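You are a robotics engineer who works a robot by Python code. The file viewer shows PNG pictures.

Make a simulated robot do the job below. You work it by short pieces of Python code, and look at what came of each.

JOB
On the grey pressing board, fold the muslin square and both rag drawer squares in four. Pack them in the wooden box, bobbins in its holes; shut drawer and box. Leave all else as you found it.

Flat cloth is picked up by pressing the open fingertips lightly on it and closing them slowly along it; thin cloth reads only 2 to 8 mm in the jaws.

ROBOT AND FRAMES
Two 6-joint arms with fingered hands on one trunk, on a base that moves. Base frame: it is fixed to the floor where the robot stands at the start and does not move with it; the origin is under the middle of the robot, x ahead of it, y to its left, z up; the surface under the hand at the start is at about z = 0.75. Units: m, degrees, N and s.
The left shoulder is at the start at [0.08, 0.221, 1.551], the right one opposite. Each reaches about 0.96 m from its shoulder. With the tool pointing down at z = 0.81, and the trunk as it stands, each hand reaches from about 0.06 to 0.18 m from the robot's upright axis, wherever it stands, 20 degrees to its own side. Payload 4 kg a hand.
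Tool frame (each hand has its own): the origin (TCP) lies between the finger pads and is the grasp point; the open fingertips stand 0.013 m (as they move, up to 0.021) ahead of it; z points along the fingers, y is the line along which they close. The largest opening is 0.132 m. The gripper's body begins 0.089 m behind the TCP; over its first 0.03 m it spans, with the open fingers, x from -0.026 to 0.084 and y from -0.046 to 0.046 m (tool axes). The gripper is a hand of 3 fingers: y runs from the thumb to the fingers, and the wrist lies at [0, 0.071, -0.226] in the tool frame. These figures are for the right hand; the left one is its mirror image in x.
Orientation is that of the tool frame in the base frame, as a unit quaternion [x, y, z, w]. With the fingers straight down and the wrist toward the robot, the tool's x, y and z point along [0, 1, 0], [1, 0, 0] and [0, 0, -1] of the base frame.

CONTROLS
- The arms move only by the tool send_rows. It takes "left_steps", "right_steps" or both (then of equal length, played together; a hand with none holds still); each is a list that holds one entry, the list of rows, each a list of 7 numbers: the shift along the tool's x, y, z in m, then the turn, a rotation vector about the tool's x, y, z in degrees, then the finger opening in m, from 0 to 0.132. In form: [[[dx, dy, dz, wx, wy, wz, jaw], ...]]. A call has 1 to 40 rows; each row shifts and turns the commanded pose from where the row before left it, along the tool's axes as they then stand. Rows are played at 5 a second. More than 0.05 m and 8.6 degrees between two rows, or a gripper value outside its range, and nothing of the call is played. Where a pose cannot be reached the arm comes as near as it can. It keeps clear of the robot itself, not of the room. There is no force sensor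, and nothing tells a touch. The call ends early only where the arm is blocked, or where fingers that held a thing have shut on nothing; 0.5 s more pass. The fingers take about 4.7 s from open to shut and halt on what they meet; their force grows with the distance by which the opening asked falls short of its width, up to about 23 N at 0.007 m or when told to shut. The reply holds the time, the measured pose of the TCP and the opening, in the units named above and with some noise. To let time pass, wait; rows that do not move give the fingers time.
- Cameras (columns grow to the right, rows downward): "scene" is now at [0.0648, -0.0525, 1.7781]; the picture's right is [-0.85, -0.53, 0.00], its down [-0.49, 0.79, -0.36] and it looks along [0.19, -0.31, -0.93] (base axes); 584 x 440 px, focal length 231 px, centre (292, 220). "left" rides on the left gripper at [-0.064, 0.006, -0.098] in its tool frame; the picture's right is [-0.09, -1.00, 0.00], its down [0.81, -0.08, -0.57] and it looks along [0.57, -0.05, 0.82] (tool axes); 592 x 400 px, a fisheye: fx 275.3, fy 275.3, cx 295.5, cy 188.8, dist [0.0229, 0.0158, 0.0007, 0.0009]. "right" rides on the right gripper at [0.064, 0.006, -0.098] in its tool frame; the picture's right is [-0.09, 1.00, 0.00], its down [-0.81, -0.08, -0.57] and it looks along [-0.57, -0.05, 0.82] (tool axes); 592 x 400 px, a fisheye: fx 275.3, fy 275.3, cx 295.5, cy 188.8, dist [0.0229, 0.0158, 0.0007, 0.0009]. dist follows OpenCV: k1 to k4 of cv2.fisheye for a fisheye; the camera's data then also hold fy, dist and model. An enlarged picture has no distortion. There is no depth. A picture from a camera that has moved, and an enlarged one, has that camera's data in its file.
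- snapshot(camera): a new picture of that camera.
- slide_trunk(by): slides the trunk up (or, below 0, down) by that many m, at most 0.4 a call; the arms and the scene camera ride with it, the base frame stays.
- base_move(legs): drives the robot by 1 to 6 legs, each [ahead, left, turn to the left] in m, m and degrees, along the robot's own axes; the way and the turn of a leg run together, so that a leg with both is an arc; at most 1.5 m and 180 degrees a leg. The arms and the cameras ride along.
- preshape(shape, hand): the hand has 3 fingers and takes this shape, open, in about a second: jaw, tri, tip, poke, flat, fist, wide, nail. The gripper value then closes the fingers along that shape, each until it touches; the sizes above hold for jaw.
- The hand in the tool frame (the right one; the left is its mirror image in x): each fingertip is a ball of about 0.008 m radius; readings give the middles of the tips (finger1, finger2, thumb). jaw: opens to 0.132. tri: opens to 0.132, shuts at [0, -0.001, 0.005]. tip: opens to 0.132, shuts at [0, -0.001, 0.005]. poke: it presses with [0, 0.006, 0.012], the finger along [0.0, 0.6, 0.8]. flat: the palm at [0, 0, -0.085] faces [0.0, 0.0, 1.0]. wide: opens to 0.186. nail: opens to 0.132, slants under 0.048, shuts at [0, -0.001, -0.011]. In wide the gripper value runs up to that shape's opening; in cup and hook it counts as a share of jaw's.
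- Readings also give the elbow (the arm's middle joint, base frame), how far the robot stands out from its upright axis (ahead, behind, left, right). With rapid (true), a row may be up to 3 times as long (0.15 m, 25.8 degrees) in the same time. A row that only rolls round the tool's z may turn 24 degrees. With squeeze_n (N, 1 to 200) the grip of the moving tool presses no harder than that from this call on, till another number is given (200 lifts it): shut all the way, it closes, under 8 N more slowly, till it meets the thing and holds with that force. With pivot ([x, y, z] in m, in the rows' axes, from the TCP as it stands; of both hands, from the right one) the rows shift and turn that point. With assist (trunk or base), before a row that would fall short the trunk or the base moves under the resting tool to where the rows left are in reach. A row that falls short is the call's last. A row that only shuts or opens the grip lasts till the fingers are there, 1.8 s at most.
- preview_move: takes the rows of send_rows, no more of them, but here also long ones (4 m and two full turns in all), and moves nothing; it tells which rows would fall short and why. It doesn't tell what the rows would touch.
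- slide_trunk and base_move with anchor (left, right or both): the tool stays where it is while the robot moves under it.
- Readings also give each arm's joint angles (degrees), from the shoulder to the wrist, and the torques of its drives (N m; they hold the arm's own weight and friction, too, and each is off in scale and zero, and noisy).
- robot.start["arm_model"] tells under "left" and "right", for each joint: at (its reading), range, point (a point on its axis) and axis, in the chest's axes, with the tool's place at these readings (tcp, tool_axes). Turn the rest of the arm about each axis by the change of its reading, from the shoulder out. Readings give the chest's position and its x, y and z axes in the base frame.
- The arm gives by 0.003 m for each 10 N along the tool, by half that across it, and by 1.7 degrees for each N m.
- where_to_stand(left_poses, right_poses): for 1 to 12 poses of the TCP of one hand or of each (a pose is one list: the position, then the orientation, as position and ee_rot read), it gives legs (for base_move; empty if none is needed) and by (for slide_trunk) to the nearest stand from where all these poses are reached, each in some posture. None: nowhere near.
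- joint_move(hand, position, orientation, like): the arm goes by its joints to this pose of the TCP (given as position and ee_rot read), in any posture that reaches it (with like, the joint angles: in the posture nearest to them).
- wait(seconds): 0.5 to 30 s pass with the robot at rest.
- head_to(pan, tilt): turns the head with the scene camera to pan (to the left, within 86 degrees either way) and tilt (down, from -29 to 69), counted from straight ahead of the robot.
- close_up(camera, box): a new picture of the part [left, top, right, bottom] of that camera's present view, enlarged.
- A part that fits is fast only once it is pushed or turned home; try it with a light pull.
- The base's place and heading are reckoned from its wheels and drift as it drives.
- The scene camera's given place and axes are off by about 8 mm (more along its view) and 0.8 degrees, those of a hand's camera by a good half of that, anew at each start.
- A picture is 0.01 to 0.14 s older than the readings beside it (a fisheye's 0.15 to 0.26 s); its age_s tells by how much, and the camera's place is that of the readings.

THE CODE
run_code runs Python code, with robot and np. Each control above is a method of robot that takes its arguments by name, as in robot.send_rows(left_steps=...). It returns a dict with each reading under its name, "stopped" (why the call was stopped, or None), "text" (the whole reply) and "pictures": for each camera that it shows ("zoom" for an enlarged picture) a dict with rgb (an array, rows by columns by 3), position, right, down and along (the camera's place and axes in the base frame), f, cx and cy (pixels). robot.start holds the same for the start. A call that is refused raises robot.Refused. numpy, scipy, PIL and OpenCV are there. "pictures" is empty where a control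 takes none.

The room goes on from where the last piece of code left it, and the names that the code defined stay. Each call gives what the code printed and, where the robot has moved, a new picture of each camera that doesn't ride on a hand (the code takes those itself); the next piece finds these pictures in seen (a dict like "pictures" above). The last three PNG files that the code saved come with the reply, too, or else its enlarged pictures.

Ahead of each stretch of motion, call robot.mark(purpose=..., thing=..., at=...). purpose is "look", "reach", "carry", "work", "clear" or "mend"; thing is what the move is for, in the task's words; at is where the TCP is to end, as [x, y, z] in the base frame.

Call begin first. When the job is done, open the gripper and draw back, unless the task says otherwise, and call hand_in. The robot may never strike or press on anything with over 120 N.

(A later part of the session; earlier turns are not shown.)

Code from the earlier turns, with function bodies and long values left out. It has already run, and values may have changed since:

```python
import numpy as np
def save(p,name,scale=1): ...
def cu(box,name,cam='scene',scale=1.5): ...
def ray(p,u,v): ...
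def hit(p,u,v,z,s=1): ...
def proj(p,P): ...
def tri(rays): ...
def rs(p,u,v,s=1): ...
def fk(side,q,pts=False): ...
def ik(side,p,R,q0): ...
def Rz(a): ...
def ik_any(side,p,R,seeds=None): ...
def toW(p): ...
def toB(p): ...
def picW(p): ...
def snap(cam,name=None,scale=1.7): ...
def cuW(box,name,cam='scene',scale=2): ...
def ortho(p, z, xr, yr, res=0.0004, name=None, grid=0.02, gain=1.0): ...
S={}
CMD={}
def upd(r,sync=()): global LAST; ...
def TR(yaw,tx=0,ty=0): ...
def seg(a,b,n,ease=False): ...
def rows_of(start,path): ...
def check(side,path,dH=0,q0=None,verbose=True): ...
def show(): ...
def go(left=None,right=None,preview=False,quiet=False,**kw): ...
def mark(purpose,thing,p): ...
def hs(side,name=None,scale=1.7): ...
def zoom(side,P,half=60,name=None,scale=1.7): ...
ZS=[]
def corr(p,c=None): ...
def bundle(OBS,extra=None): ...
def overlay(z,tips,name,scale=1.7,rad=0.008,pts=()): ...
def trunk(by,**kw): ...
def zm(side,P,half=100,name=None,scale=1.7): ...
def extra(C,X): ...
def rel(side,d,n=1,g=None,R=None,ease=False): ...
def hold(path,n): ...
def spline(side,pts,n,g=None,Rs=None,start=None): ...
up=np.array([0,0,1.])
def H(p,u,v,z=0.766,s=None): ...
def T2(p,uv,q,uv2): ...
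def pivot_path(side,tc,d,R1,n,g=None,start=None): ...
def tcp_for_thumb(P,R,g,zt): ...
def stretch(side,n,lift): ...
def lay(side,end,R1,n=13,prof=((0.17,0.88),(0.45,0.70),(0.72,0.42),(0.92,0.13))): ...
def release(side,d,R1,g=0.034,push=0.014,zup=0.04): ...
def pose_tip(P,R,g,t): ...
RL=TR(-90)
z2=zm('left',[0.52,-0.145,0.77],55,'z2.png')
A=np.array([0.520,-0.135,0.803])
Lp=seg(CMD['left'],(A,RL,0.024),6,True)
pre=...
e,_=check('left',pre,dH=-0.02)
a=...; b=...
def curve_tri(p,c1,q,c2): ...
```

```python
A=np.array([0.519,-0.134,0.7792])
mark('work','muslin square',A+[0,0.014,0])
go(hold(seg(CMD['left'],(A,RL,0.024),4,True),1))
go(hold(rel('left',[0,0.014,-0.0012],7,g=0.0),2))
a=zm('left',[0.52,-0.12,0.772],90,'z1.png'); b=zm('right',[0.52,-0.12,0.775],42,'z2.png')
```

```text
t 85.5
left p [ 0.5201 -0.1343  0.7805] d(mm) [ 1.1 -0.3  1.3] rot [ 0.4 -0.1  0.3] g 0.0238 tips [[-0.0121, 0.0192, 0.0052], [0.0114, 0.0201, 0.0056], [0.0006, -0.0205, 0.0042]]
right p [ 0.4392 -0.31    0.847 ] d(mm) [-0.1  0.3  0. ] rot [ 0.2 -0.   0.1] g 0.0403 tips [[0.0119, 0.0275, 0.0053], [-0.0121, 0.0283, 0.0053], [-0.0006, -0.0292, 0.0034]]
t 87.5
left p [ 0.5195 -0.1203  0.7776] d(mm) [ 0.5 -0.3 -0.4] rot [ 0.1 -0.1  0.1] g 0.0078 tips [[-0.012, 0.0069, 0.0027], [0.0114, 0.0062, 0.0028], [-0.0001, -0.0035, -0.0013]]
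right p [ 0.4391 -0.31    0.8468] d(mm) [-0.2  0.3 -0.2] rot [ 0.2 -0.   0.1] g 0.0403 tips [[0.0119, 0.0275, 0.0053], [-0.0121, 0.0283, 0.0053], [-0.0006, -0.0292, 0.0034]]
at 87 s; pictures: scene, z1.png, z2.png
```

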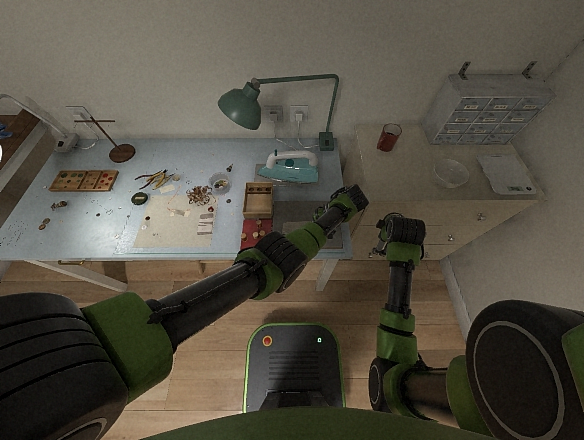

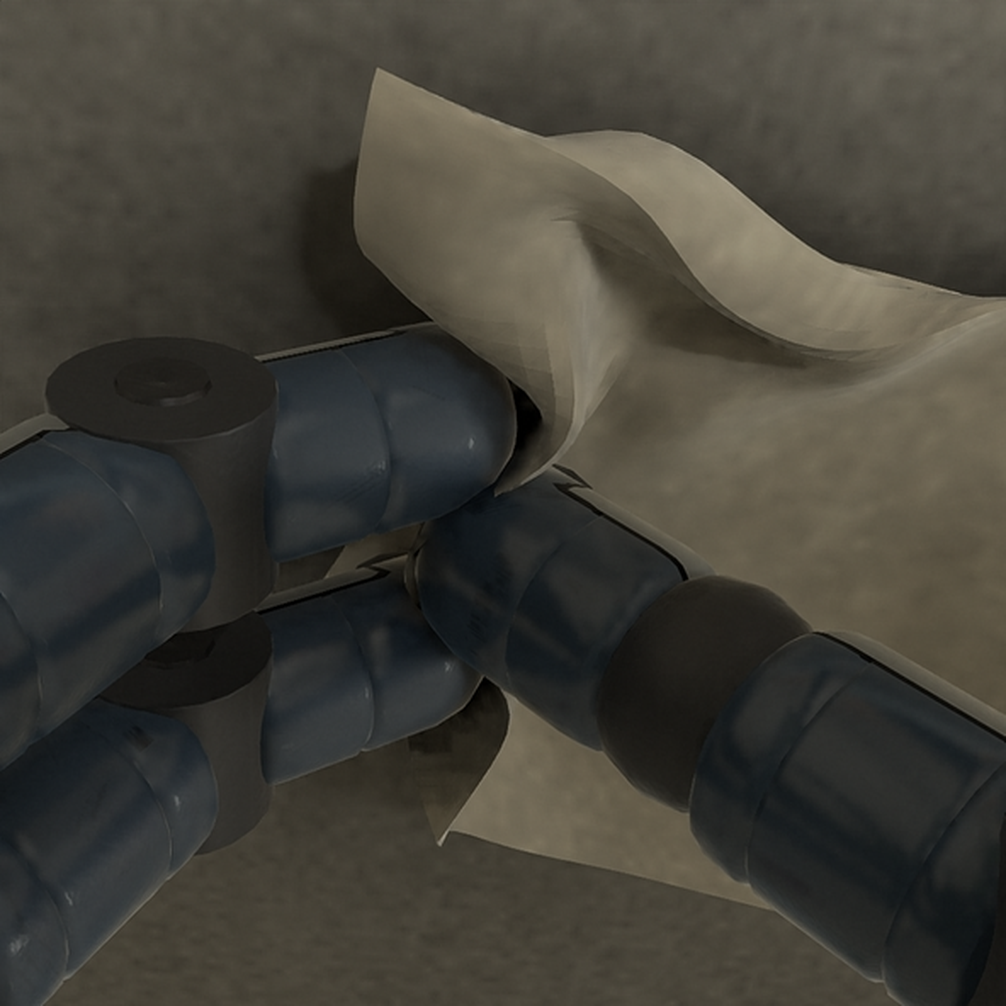

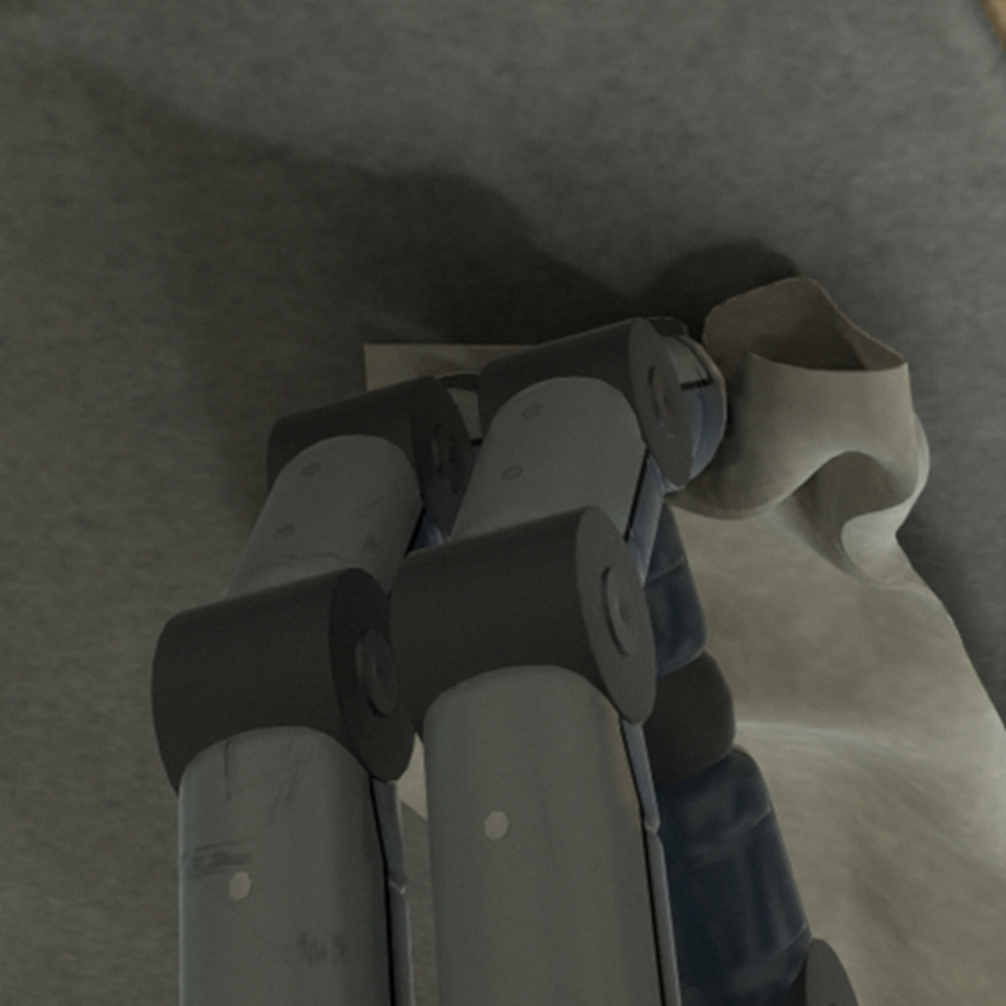

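```python
mark('work','muslin square',[0.525,0.01,0.79])
go(spline('left',[[0.52,-0.116,0.793],[0.521,-0.106,0.810]],5,Rs=TR(-90,0,-4)))
a=zm('left',[0.52,-0.11,0.78],110,'z1.png'); b=zm('right',[0.52,-0.11,0.785],48,'z2.png')
```

```text
t 89.0
left p [ 0.5214 -0.1056  0.8091] d(mm) [ 0.4  0.4 -0.9] rot [0.2 0.1 0.1] g 0.0076 tips [[-0.012, 0.0069, 0.0027], [0.0114, 0.0062, 0.0028], [-0.0001, -0.0035, -0.0013]]
right p [ 0.4393 -0.31    0.8468] d(mm) [-0.   0.3 -0.2] rot [ 0.2 -0.   0.1] g 0.0403 tips [[0.0119, 0.0275, 0.0053], [-0.0121, 0.0283, 0.0053], [-0.0006, -0.0292, 0.0034]]
at 89 s; pictures: scene, z1.png, z2.png
```

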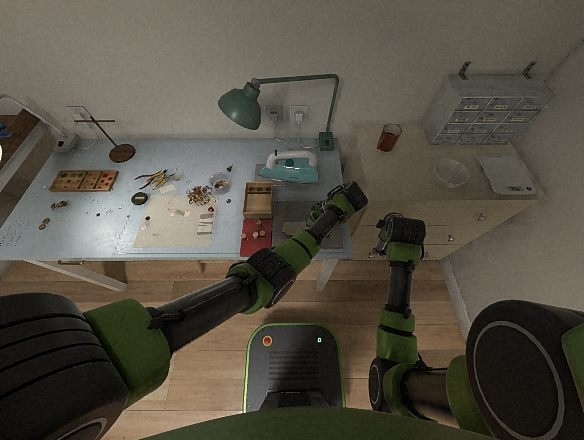

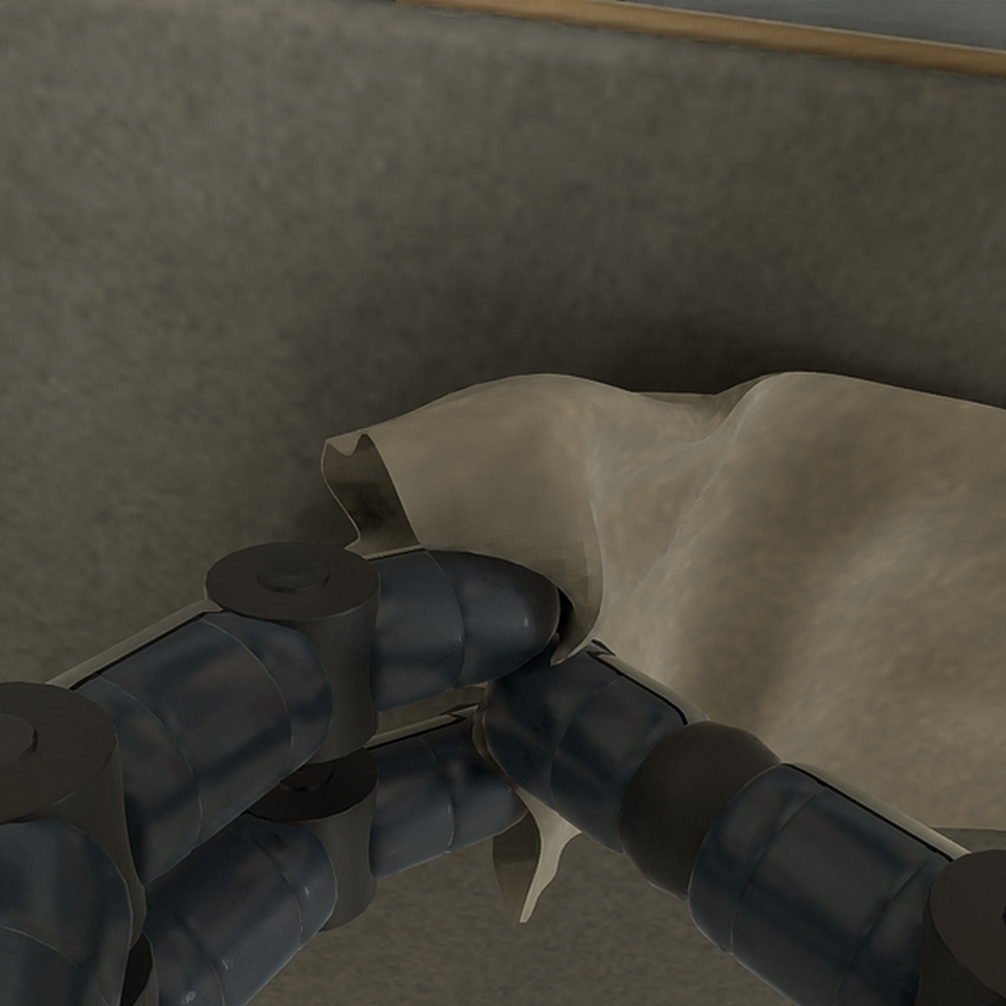

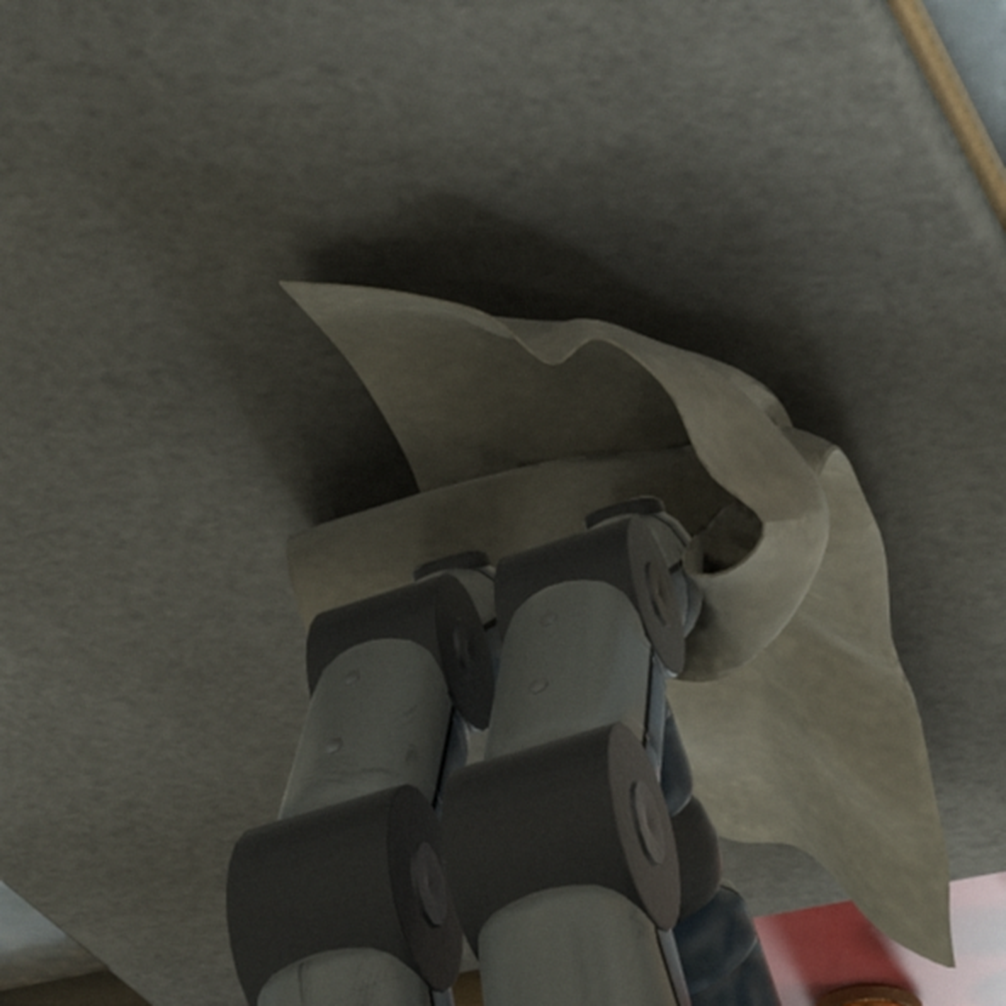

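```python
def feas(side,P,R,shift=(0,0),Hh=None,seed=None):
    ch=S['chest']+[shift[0],shift[1],0]
    if Hh: ch[2]=Hh
    seeds=[seed] if seed is not None else [S[side]['q']]
    q,e=ik_any(side,S['cR'].T@(np.array(P)-ch),S['cR'].T@R,seeds); return q,e
poses=[('a',[0.52,-0.122,0.777],TR(-90)),('b',[0.52,-0.212,0.772],TR(-90,15)),('c',[0.52,-0.135,0.85],TR(-90,0,-8)),('d',[0.52,-0.065,0.787],TR(-90,-20)),('f',[0.59,0.0,0.89],TR(-90,0,-10)),('g',[0.66,0.11,0.88],TR(-90)),('h',[0.66,0.165,0.81],TR(-90))]
for sh in (-0.12,-0.15,-0.18):
    for Hh in (1.38,1.41,1.44):
        print(sh,Hh,' '.join(f"{n}:{'ok' if (o:=feas('left',P,R,(0,sh),Hh))[1]<1e-3 else 'NO'}(e{o[0][3]:.0f},w{o[0][5]:.0f})" for n,P,R in poses))
print('board right edge',H(ZS[5],152,178,0.763),H(ZS[5],773,52,0.763),'wood',H(ZS[5],150,168,0.754),H(ZS[5],778,40,0.754),'table edge',H(ZS[5],0,75,0.75),H(ZS[5],340,2,0.75))
```

```text
-0.12 1.38 a:ok(e65,w-109) b:NO(e12,w-102) c:NO(e82,w-115) d:ok(e84,w-103) f:ok(e89,w-109) g:ok(e66,w-101) h:ok(e55,w-88)
-0.12 1.41 a:ok(e58,w-105) b:NO(e12,w-98) c:ok(e77,w-113) d:ok(e79,w-98) f:ok(e85,w-106) g:ok(e62,w-97) h:ok(e47,w-84)
-0.12 1.44 a:ok(e50,w-99) b:NO(e12,w-94) c:ok(e72,w-109) d:ok(e73,w-93) f:ok(e81,w-102) g:ok(e56,w-93) h:ok(e37,w-78)
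-0.15 1.38 a:ok(e69,w-109) b:NO(e12,w-103) c:NO(e86,w-115) d:ok(e86,w-102) f:ok(e91,w-107) g:ok(e67,w-99) h:ok(e54,w-86)
-0.15 1.41 a:ok(e63,w-104) b:NO(e12,w-98) c:ok(e81,w-112) d:ok(e81,w-97) f:ok(e87,w-104) g:ok(e62,w-95) h:ok(e47,w-82)
-0.15 1.44 a:ok(e55,w-99) b:NO(e12,w-94) c:ok(e76,w-108) d:ok(e75,w-92) f:ok(e83,w-100) g:ok(e57,w-91) h:ok(e36,w-76)
-0.18 1.38 a:ok(e73,w-108) b:ok(e35,w-110) c:ok(e89,w-115) d:ok(e87,w-101) f:ok(e93,w-106) g:ok(e67,w-97) h:ok(e54,w-84)
-0.18 1.41 a:ok(e67,w-104) b:NO(e12,w-99) c:ok(e85,w-111) d:ok(e82,w-96) f:ok(e89,w-102) g:ok(e63,w-94) h:ok(e46,w-80)
-0.18 1.44 a:ok(e60,w-99) b:NO(e12,w-95) c:ok(e80,w-107) d:ok(e76,w-91) f:ok(e85,w-99) g:ok(e57,w-90) h:ok(e35,w-74)
board right edge [ 0.6719 -0.2004  0.763 ] [ 0.4602 -0.1985  0.763 ] wood [ 0.674  -0.2029  0.754 ] [ 0.4559 -0.2009  0.754 ] table edge [ 0.7163 -0.2391  0.75  ] [ 0.5967 -0.2376  0.75  ]
at 89 s; pictures: none, as the robot has not moved
```

```python
seedR=[0,20,0,70,-35,-90,-80]
pr=[('b',[0.52,-0.212,0.772],TR(90,15)),('b2',[0.52,-0.205,0.785],TR(90,5)),('c',[0.52,-0.135,0.85],TR(90,0,-8)),('d',[0.52,-0.065,0.787],TR(90,-20)),('e',[0.52,-0.12,0.778],TR(90))]
pl_=[('a',[0.52,-0.122,0.777],TR(-90)),('a10',[0.52,-0.122,0.777],TR(-90,-10)),('drag15',[0.52,-0.195,0.777],TR(-90,-15)),('drag20',[0.52,-0.195,0.777],TR(-90,-20)),('y130',[0.52,-0.195,0.777],TR(-130)),('y115',[0.52,-0.195,0.777],TR(-115,-8))]
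for Hh in (1.38,1.41,1.44):
    print(Hh,'R',' '.join(f"{n}:{'ok' if (o:=feas('right',P,R,(0,0),Hh,seedR))[1]<1e-3 else 'NO'}(e{o[0][3]:.0f},w{o[0][5]:.0f})" for n,P,R in pr))
    print(Hh,'L',' '.join(f"{n}:{'ok' if (o:=feas('left',P,R,(0,0),Hh))[1]<1e-3 else 'NO'}(e{o[0][3]:.0f},w{o[0][5]:.0f})" for n,P,R in pl_))
```

```text
1.38 R b:ok(e87,w-96) b2:ok(e87,w-100) c:ok(e97,w-110) d:ok(e56,w-115) e:ok(e79,w-106)
1.38 L a:ok(e34,w-103) a10:ok(e51,w-103) drag15:ok(e32,w-94) drag20:ok(e41,w-94) y130:ok(e25,w-82) y115:ok(e34,w-88)
1.41 R b:ok(e81,w-91) b2:ok(e82,w-96) c:ok(e93,w-106) d:ok(e47,w-111) e:ok(e73,w-102)
1.41 L a:NO(e12,w-91) a10:ok(e41,w-97) drag15:NO(e12,w-81) drag20:ok(e28,w-85) y130:NO(e12,w-73) y115:NO(e12,w-76)
1.44 R b:ok(e75,w-87) b2:ok(e76,w-92) c:ok(e88,w-103) d:ok(e35,w-105) e:ok(e66,w-97)
1.44 L a:NO(e12,w-87) a10:ok(e27,w-88) drag15:NO(e12,w-76) drag20:NO(e12,w-73) y130:NO(e12,w-69) y115:NO(e12,w-71)
at 89 s; pictures: none, as the robot has not moved
```

```python
mark('mend','muslin square',[0.519,-0.19,0.777])
Lp=spline('left',[[0.520,-0.113,0.793],[0.519,-0.118,0.7765]],5,Rs=TR(-90,-3))
go(hold(Lp,1))
b0=zm('right',[0.52,-0.13,0.775],48,'z1.png')
go(rel('left',[0,-0.025,0],5,R=TR(-90,-5)))
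a=zm('left',[0.52,-0.12,0.772],120,'z2.png'); b=zm('right',[0.52,-0.15,0.775],52,'z3.png')
```

```text
t 90.4
left p [ 0.5192 -0.1179  0.7775] d(mm) [0.2 0.1 1. ] rot [ 0.  -0.2  0.3] g 0.0076 tips [[-0.012, 0.0047, 0.0016], [0.0114, 0.0062, 0.0028], [-0.0001, -0.0035, -0.0013]]
right p [ 0.4388 -0.3096  0.8471] d(mm) [-0.5  0.6  0.1] rot [ 0.2 -0.   0.1] g 0.0403 tips [[0.0119, 0.0275, 0.0053], [-0.0121, 0.0283, 0.0053], [-0.0006, -0.0292, 0.0034]]
t 91.9
left p [ 0.52   -0.1425  0.7774] d(mm) [1.  0.5 0.9] rot [ 0.2 -0.   0. ] g 0.0076 tips [[-0.012, 0.0047, 0.0016], [0.0114, 0.0062, 0.0028], [-0.0001, -0.0035, -0.0013]]
right p [ 0.4396 -0.3103  0.8473] d(mm) [ 0.2 -0.1  0.3] rot [ 0.2 -0.   0.1] g 0.0403 tips [[0.0119, 0.0275, 0.0053], [-0.0121, 0.0283, 0.0053], [-0.0006, -0.0292, 0.0034]]
at 92 s; pictures: scene, z1.png, z2.png, z3.png
```

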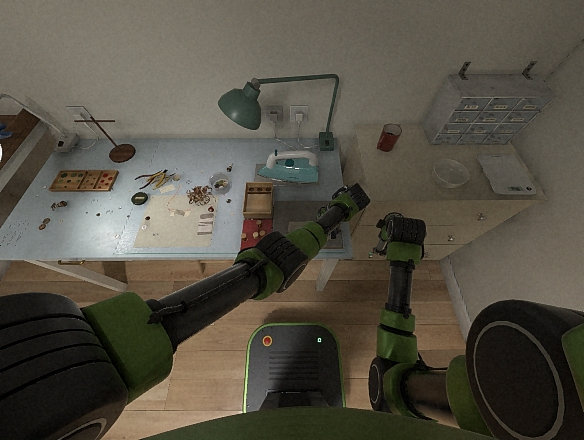

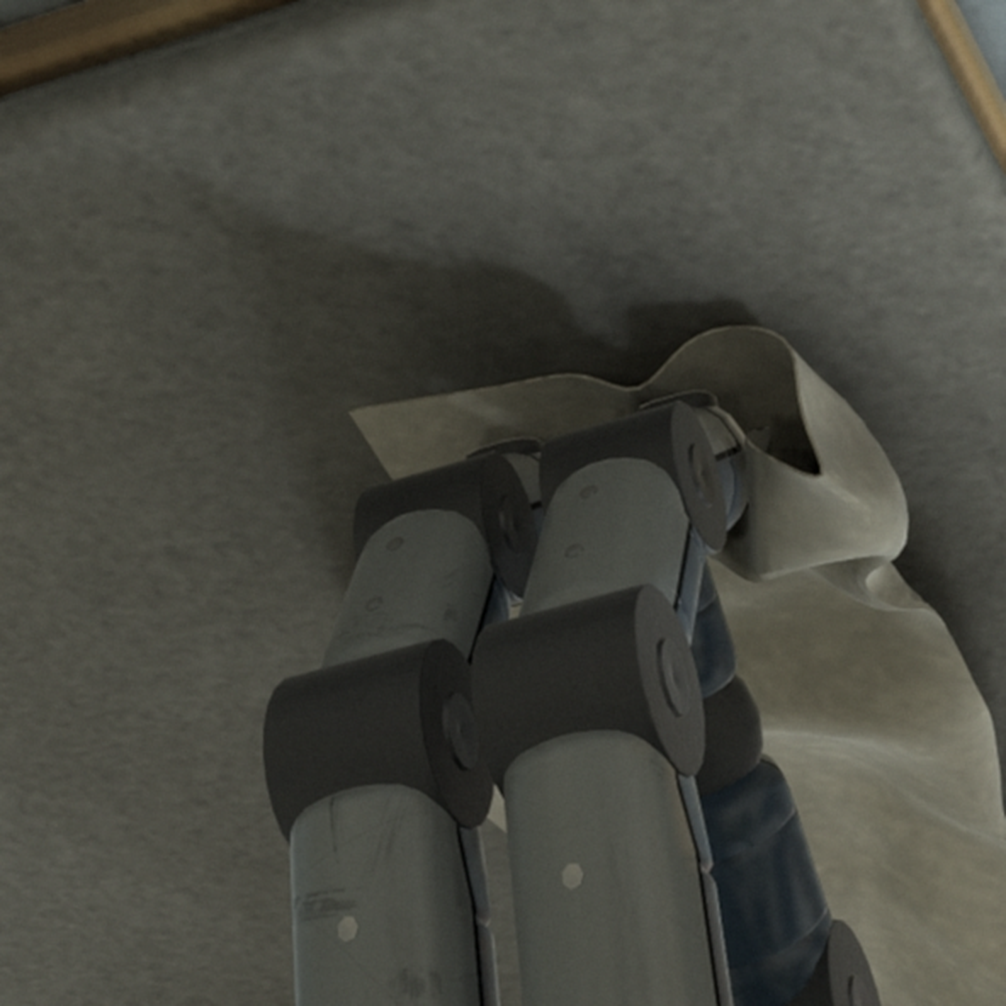

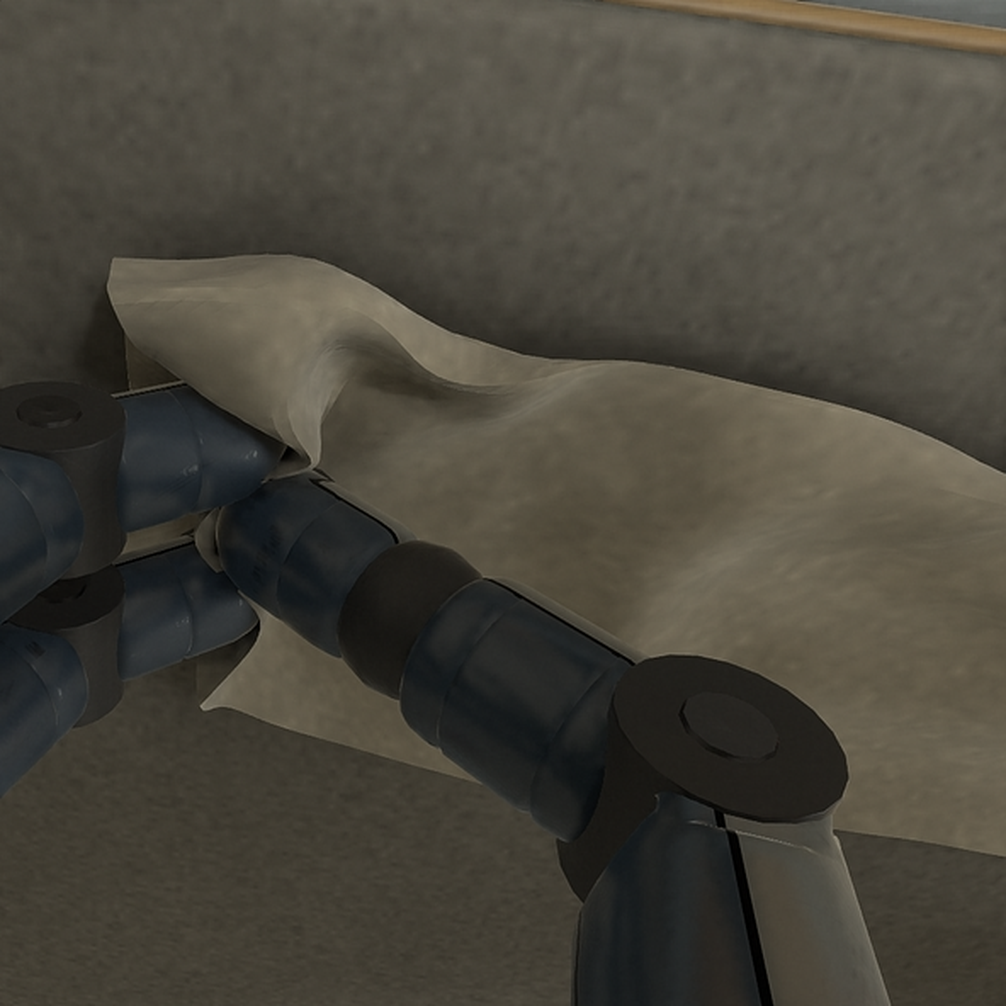

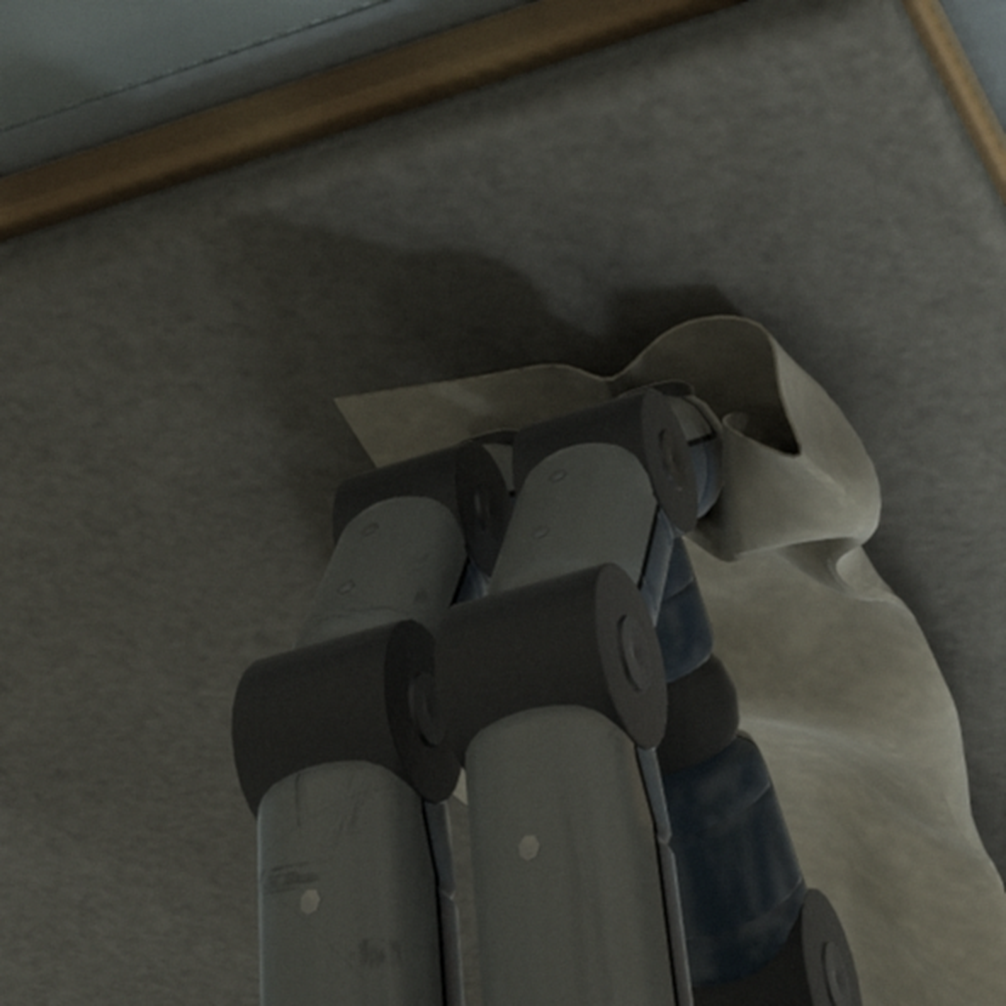

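```python
for z_ in (0.765,0.768): print(z_,H(b,333,397,z_),H(b,560,365,z_),H(b,610,378,z_),H(b,735,317,z_))
print('left cam: bottom edge',H(a,126,360,0.766),H(a,197,690,0.766), T2(a,(198,705),b,(333,397)))
print('felt edge',H(b,0,240,0.762),H(b,740,0,0.762),'wood low',H(b,0,178,0.75),H(b,560,0,0.75))
```

```text
0.765 [ 0.5475 -0.1633  0.765 ] [ 0.5188 -0.157   0.765 ] [ 0.5143 -0.1521  0.765 ] [ 0.4956 -0.1563  0.765 ]
0.768 [ 0.5453 -0.1667  0.768 ] [ 0.5171 -0.1605  0.768 ] [ 0.5126 -0.1557  0.768 ] [ 0.4943 -0.1598  0.768 ]
left cam: bottom edge [ 0.5038 -0.1618  0.766 ] [ 0.5589 -0.1504  0.766 ] (array([ 0.5592, -0.1513,  0.7598]), 6.6)
felt edge [ 0.5718 -0.2031  0.762 ] [ 0.4754 -0.2019  0.762 ] wood low [ 0.5755 -0.2022  0.75  ] [ 0.4985 -0.2     0.75  ]
at 92 s; pictures: none, as the robot has not moved
```

```python
Lp=seg(CMD['left'],([0.519,-0.185,0.7765],TR(-90,-11),0),7)
Lp+=seg(Lp[-1],([0.519,-0.1975,0.7825],TR(-90,-13),0),3)
e,_=check('left',Lp)
if e<1e-3:
    go(Lp)
    a=zm('left',[0.52,-0.18,0.772],120,'z2.png'); b=zm('right',[0.52,-0.20,0.772],60,'z3.png')
```

```text
left ik err 0.0000 min [ -45.   42.    0.   28.  -24. -100.  -46.] max [-43.  46.   0.  34. -19. -94. -43.] end [-45.  46.   0.  29. -19. -94. -43.]
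t 94.4
left p [ 0.5193 -0.1975  0.7811] d(mm) [ 0.3 -0.  -1.4] rot [0.2 0.2 0.3] g 0.0076 tips [[-0.012, 0.0047, 0.0016], [0.0114, 0.0062, 0.0028], [-0.0001, -0.0035, -0.0013]]
right p [ 0.4396 -0.3104  0.8473] d(mm) [ 0.2 -0.2  0.3] rot [ 0.2 -0.   0.1] g 0.0403 tips [[0.0119, 0.0275, 0.0053], [-0.0121, 0.0283, 0.0053], [-0.0006, -0.0292, 0.0034]]
at 94 s; pictures: scene, z2.png, z3.png
```

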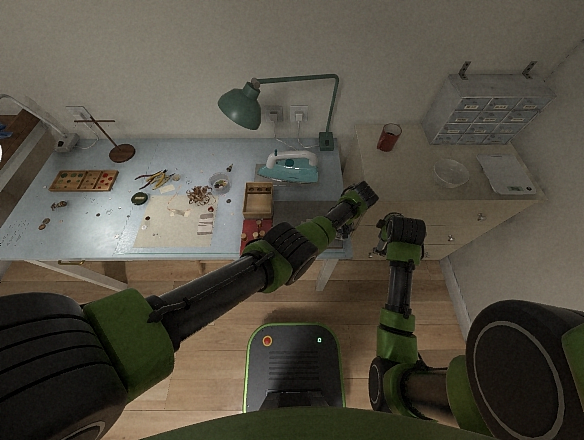

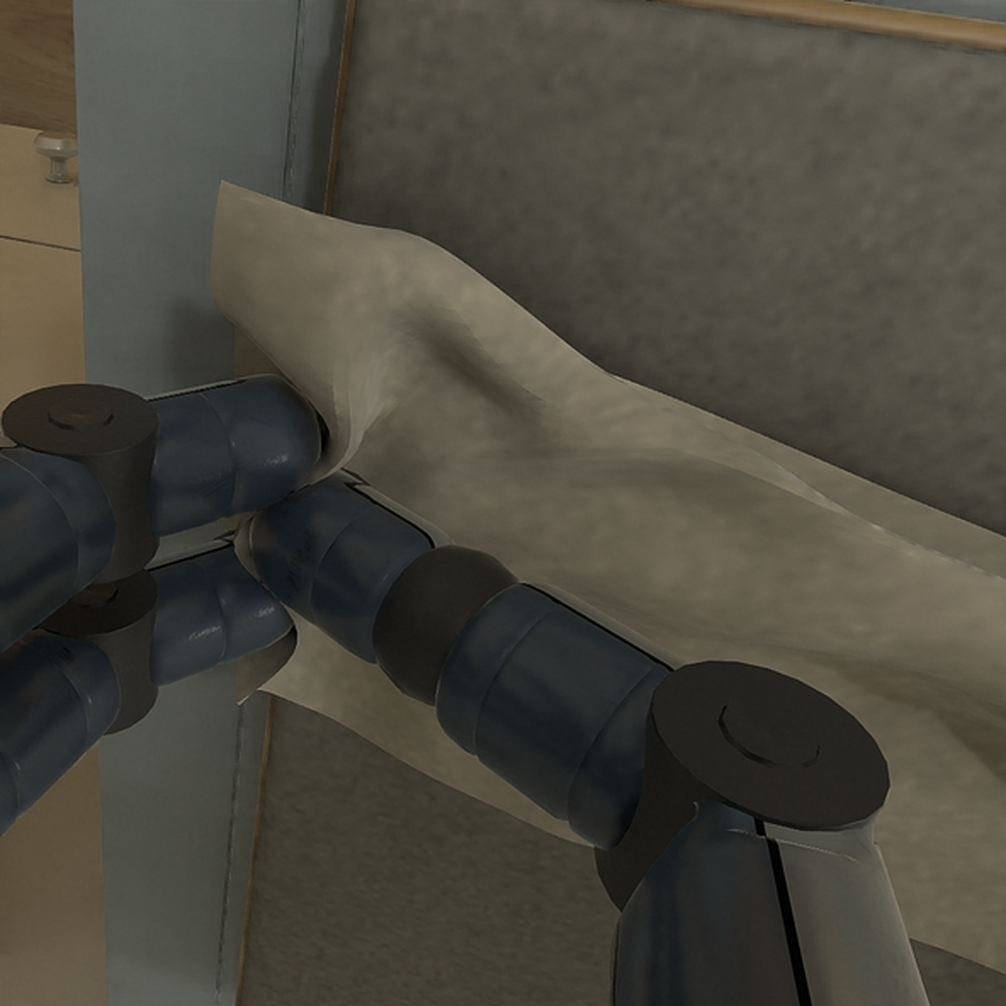

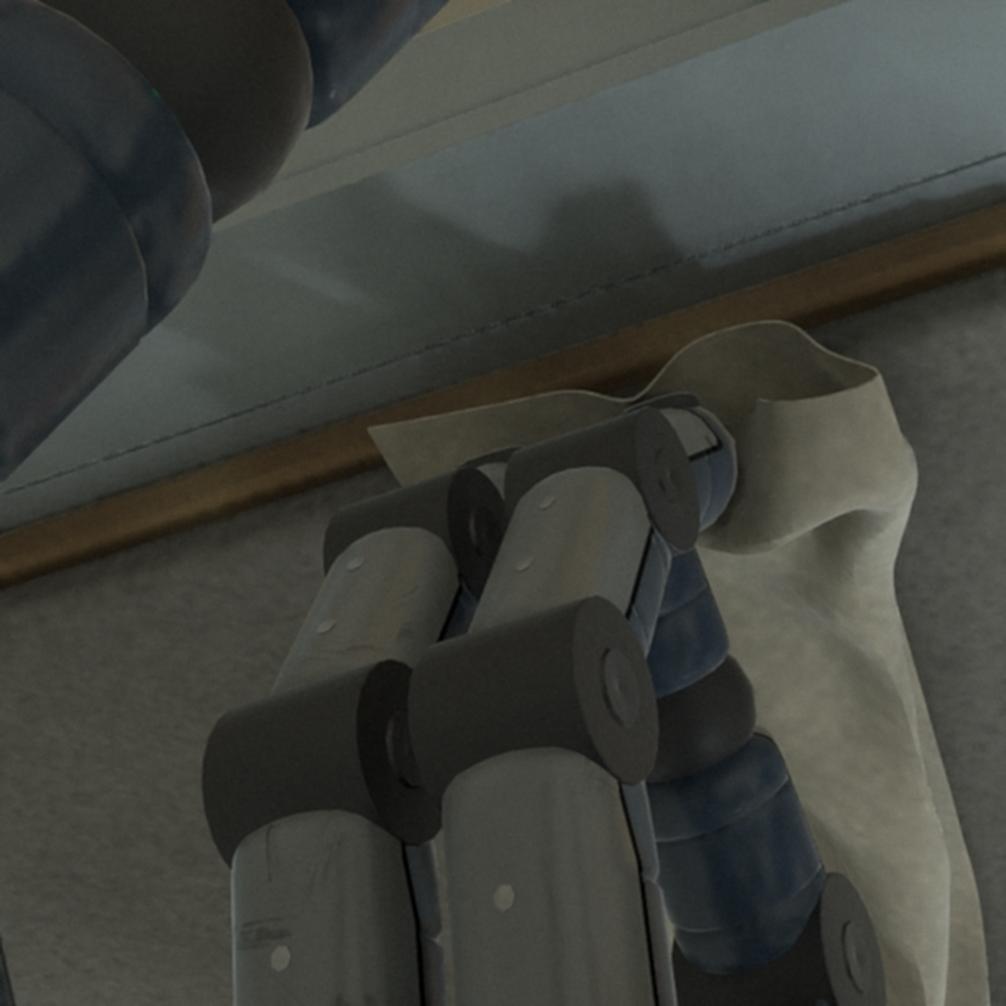

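```python
print('bottom edge',H(a,234,350,0.767),H(a,236,700,0.767),'board edge',H(a,332,215,0.763),H(a,272,710,0.763))
for z_ in (0.765,0.768,0.771): print(z_,H(b,368,428,z_),H(b,580,391,z_),H(b,640,400,z_),H(b,775,321,z_))
```

```text
bottom edge [ 0.5024 -0.2104  0.767 ] [ 0.5626 -0.2069  0.767 ] board edge [ 0.485  -0.2003  0.763 ] [ 0.5669 -0.2015  0.763 ]
0.765 [ 0.5475 -0.2124  0.765 ] [ 0.5197 -0.2068  0.765 ] [ 0.5136 -0.2022  0.765 ] [ 0.4923 -0.2075  0.765 ]
0.768 [ 0.5453 -0.2149  0.768 ] [ 0.518  -0.2095  0.768 ] [ 0.512 -0.205  0.768] [ 0.4911 -0.2102  0.768 ]
0.771 [ 0.5432 -0.2175  0.771 ] [ 0.5163 -0.2122  0.771 ] [ 0.5104 -0.2077  0.771 ] [ 0.4898 -0.2128  0.771 ]
at 94 s; pictures: none, as the robot has not moved
```

```python
Lp=seg(CMD['left'],([0.519,-0.206,0.784],TR(-90,-16),0),3)
Lp+=seg(Lp[-1],([0.519,-0.210,0.792],TR(-90,-16),0.024),5)
Lp+=seg(Lp[-1],([0.519,-0.200,0.83],TR(-90,-14),0.03),3)
Lq=spline('left',[[0.53,-0.10,0.86],[0.56,0.07,0.88]],9,Rs=TR(-110,0,-10),start=Lp[-1])
e,_=check('left',Lp+Lq)
if e<1e-3:
    mark('clear','muslin square',[0.56,0.07,0.88]); go(Lp+Lq)
    Rp=spline('right',[[0.48,-0.27,0.84],[0.52,-0.222,0.815]],11,g=0.045,Rs=TR(90,12))
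    e,_=check('right',Rp)
    if e<1e-3:
        mark('reach','muslin square',[0.52,-0.21,0.772]); go(None,Rp)
        b=zm('right',[0.52,-0.19,0.77],110,'z1.png'); a=zm('left',[0.53,-0.13,0.77],70,'z2.png'); c=zoom('scene',[0.53,-0.12,0.76],30,'z3.png',2)
```

```text
left ik err 0.0000 min [ -45.   14.    0.   30.  -45. -112.  -91.] max [-27.  45.   0.  94. -17. -94. -44.] end [ -27.   14.    0.   94.  -45. -101.  -91.]
t 99.0
left p [0.5598 0.071  0.8792] d(mm) [-0.2  1.  -0.8] rot [-0.   0.1 -0.1] g 0.03 tips [[-0.0121, 0.0232, 0.0046], [0.0116, 0.0222, 0.0052], [0.0002, -0.0236, 0.0043]]
right p [ 0.4396 -0.3099  0.8474] d(mm) [0.2 0.3 0.4] rot [ 0.2 -0.   0.1] g 0.0403 tips [[0.0119, 0.0275, 0.0053], [-0.0121, 0.0283, 0.0053], [-0.0006, -0.0292, 0.0034]]
right ik err 0.0000 min [  -3.  -10.    0.   93.  -29. -102. -163.] max [ 10.   9.   0. 118. -11. -70. -93.] end [  -3.    9.    0.   93.  -29. -102.  -93.]
t 101.6
left p [0.5601 0.0708 0.8791] d(mm) [ 0.1  0.8 -0.9] rot [0.1 0.1 0. ] g 0.03 tips [[-0.0121, 0.0232, 0.0046], [0.0116, 0.0222, 0.0052], [0.0002, -0.0236, 0.0043]]
right p [ 0.52   -0.2212  0.8159] d(mm) [-0.   0.8  0.9] rot [0.2 0.  0.2] g 0.044 tips [[0.0118, 0.0298, 0.0043], [-0.0116, 0.0303, 0.005], [0.0, -0.0309, 0.004]]
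at 102 s; pictures: scene, z1.png, z2.png, z3.png
```

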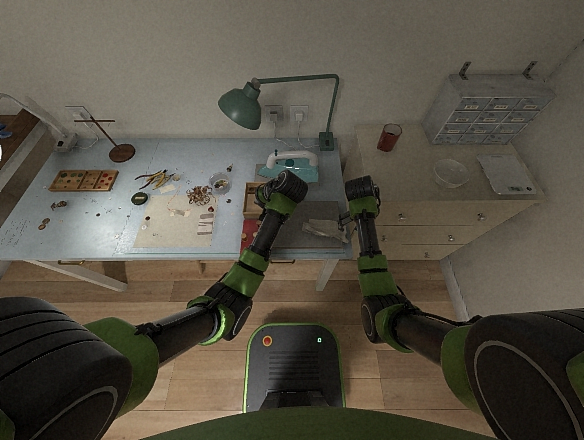

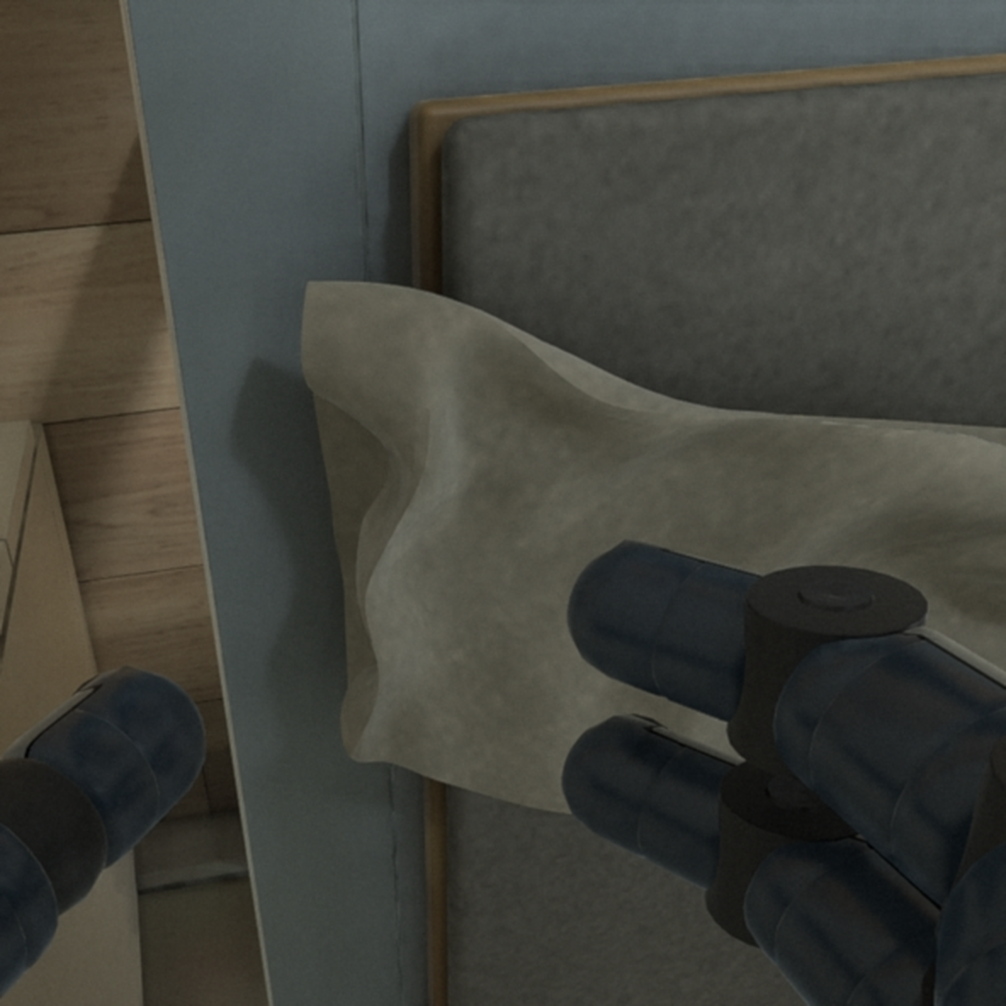

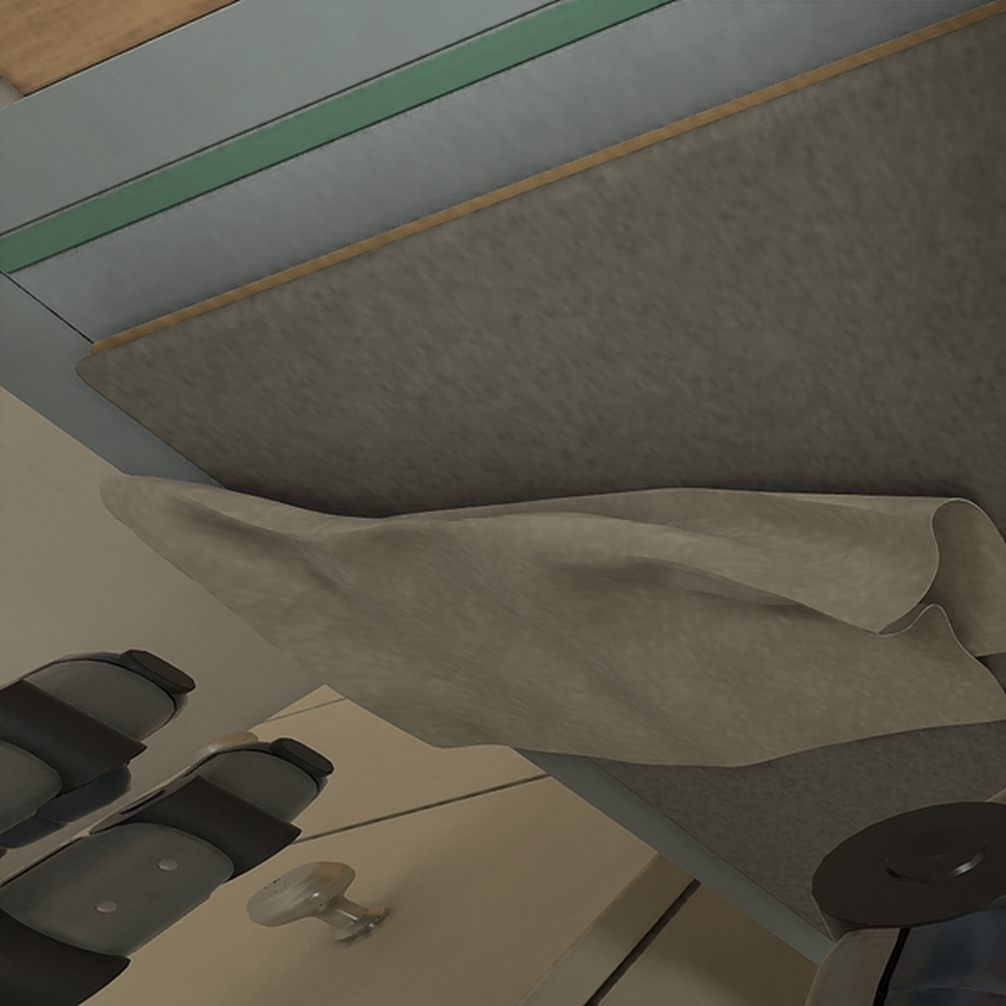

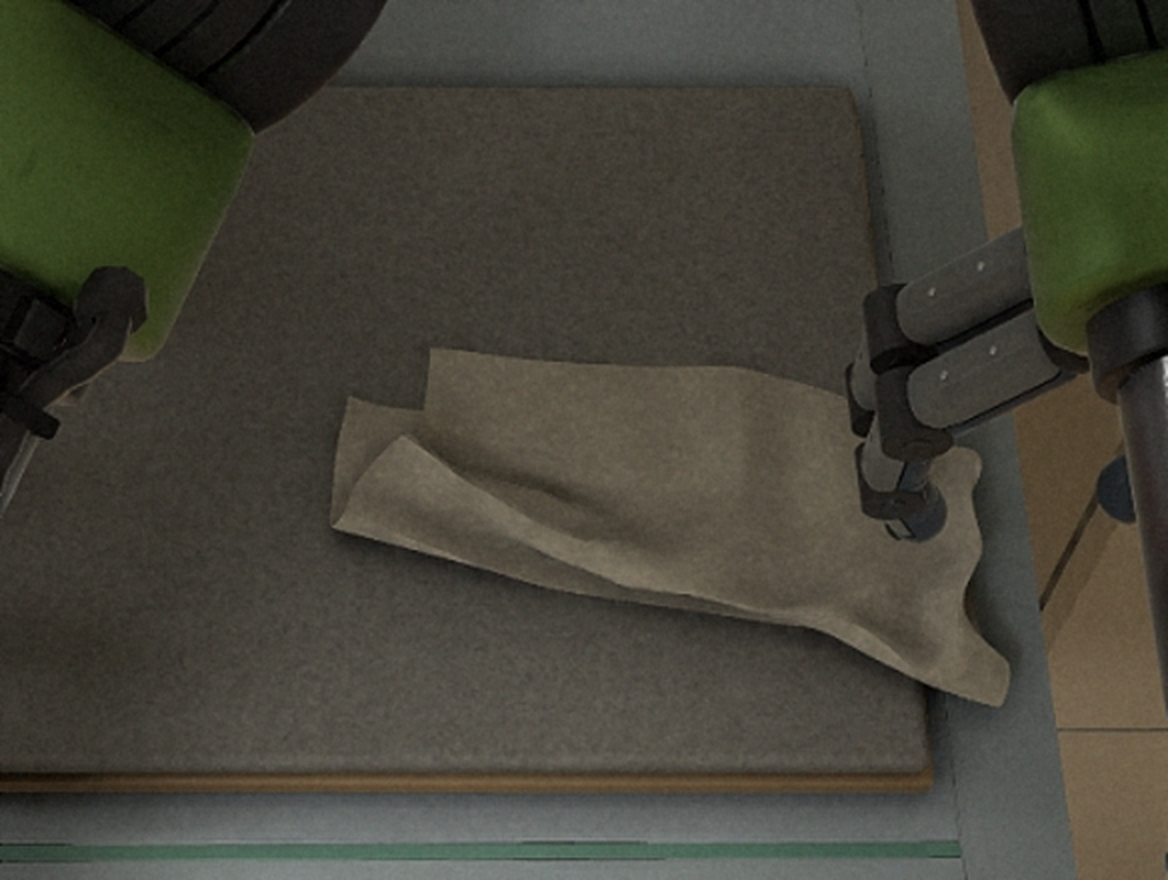

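```python
a=zm('left',[0.53,-0.07,0.772],55,'z1.png'); b=zm('right',[0.52,-0.15,0.77],170,'z2.png')
ortho(corr(c),0.770,(0.44,0.62),(-0.24,0.0),0.00025,'o1.png',grid=0.01,gain=1.5)
```

```text
at 102 s; pictures: z1.png, z2.png, o1.png
```

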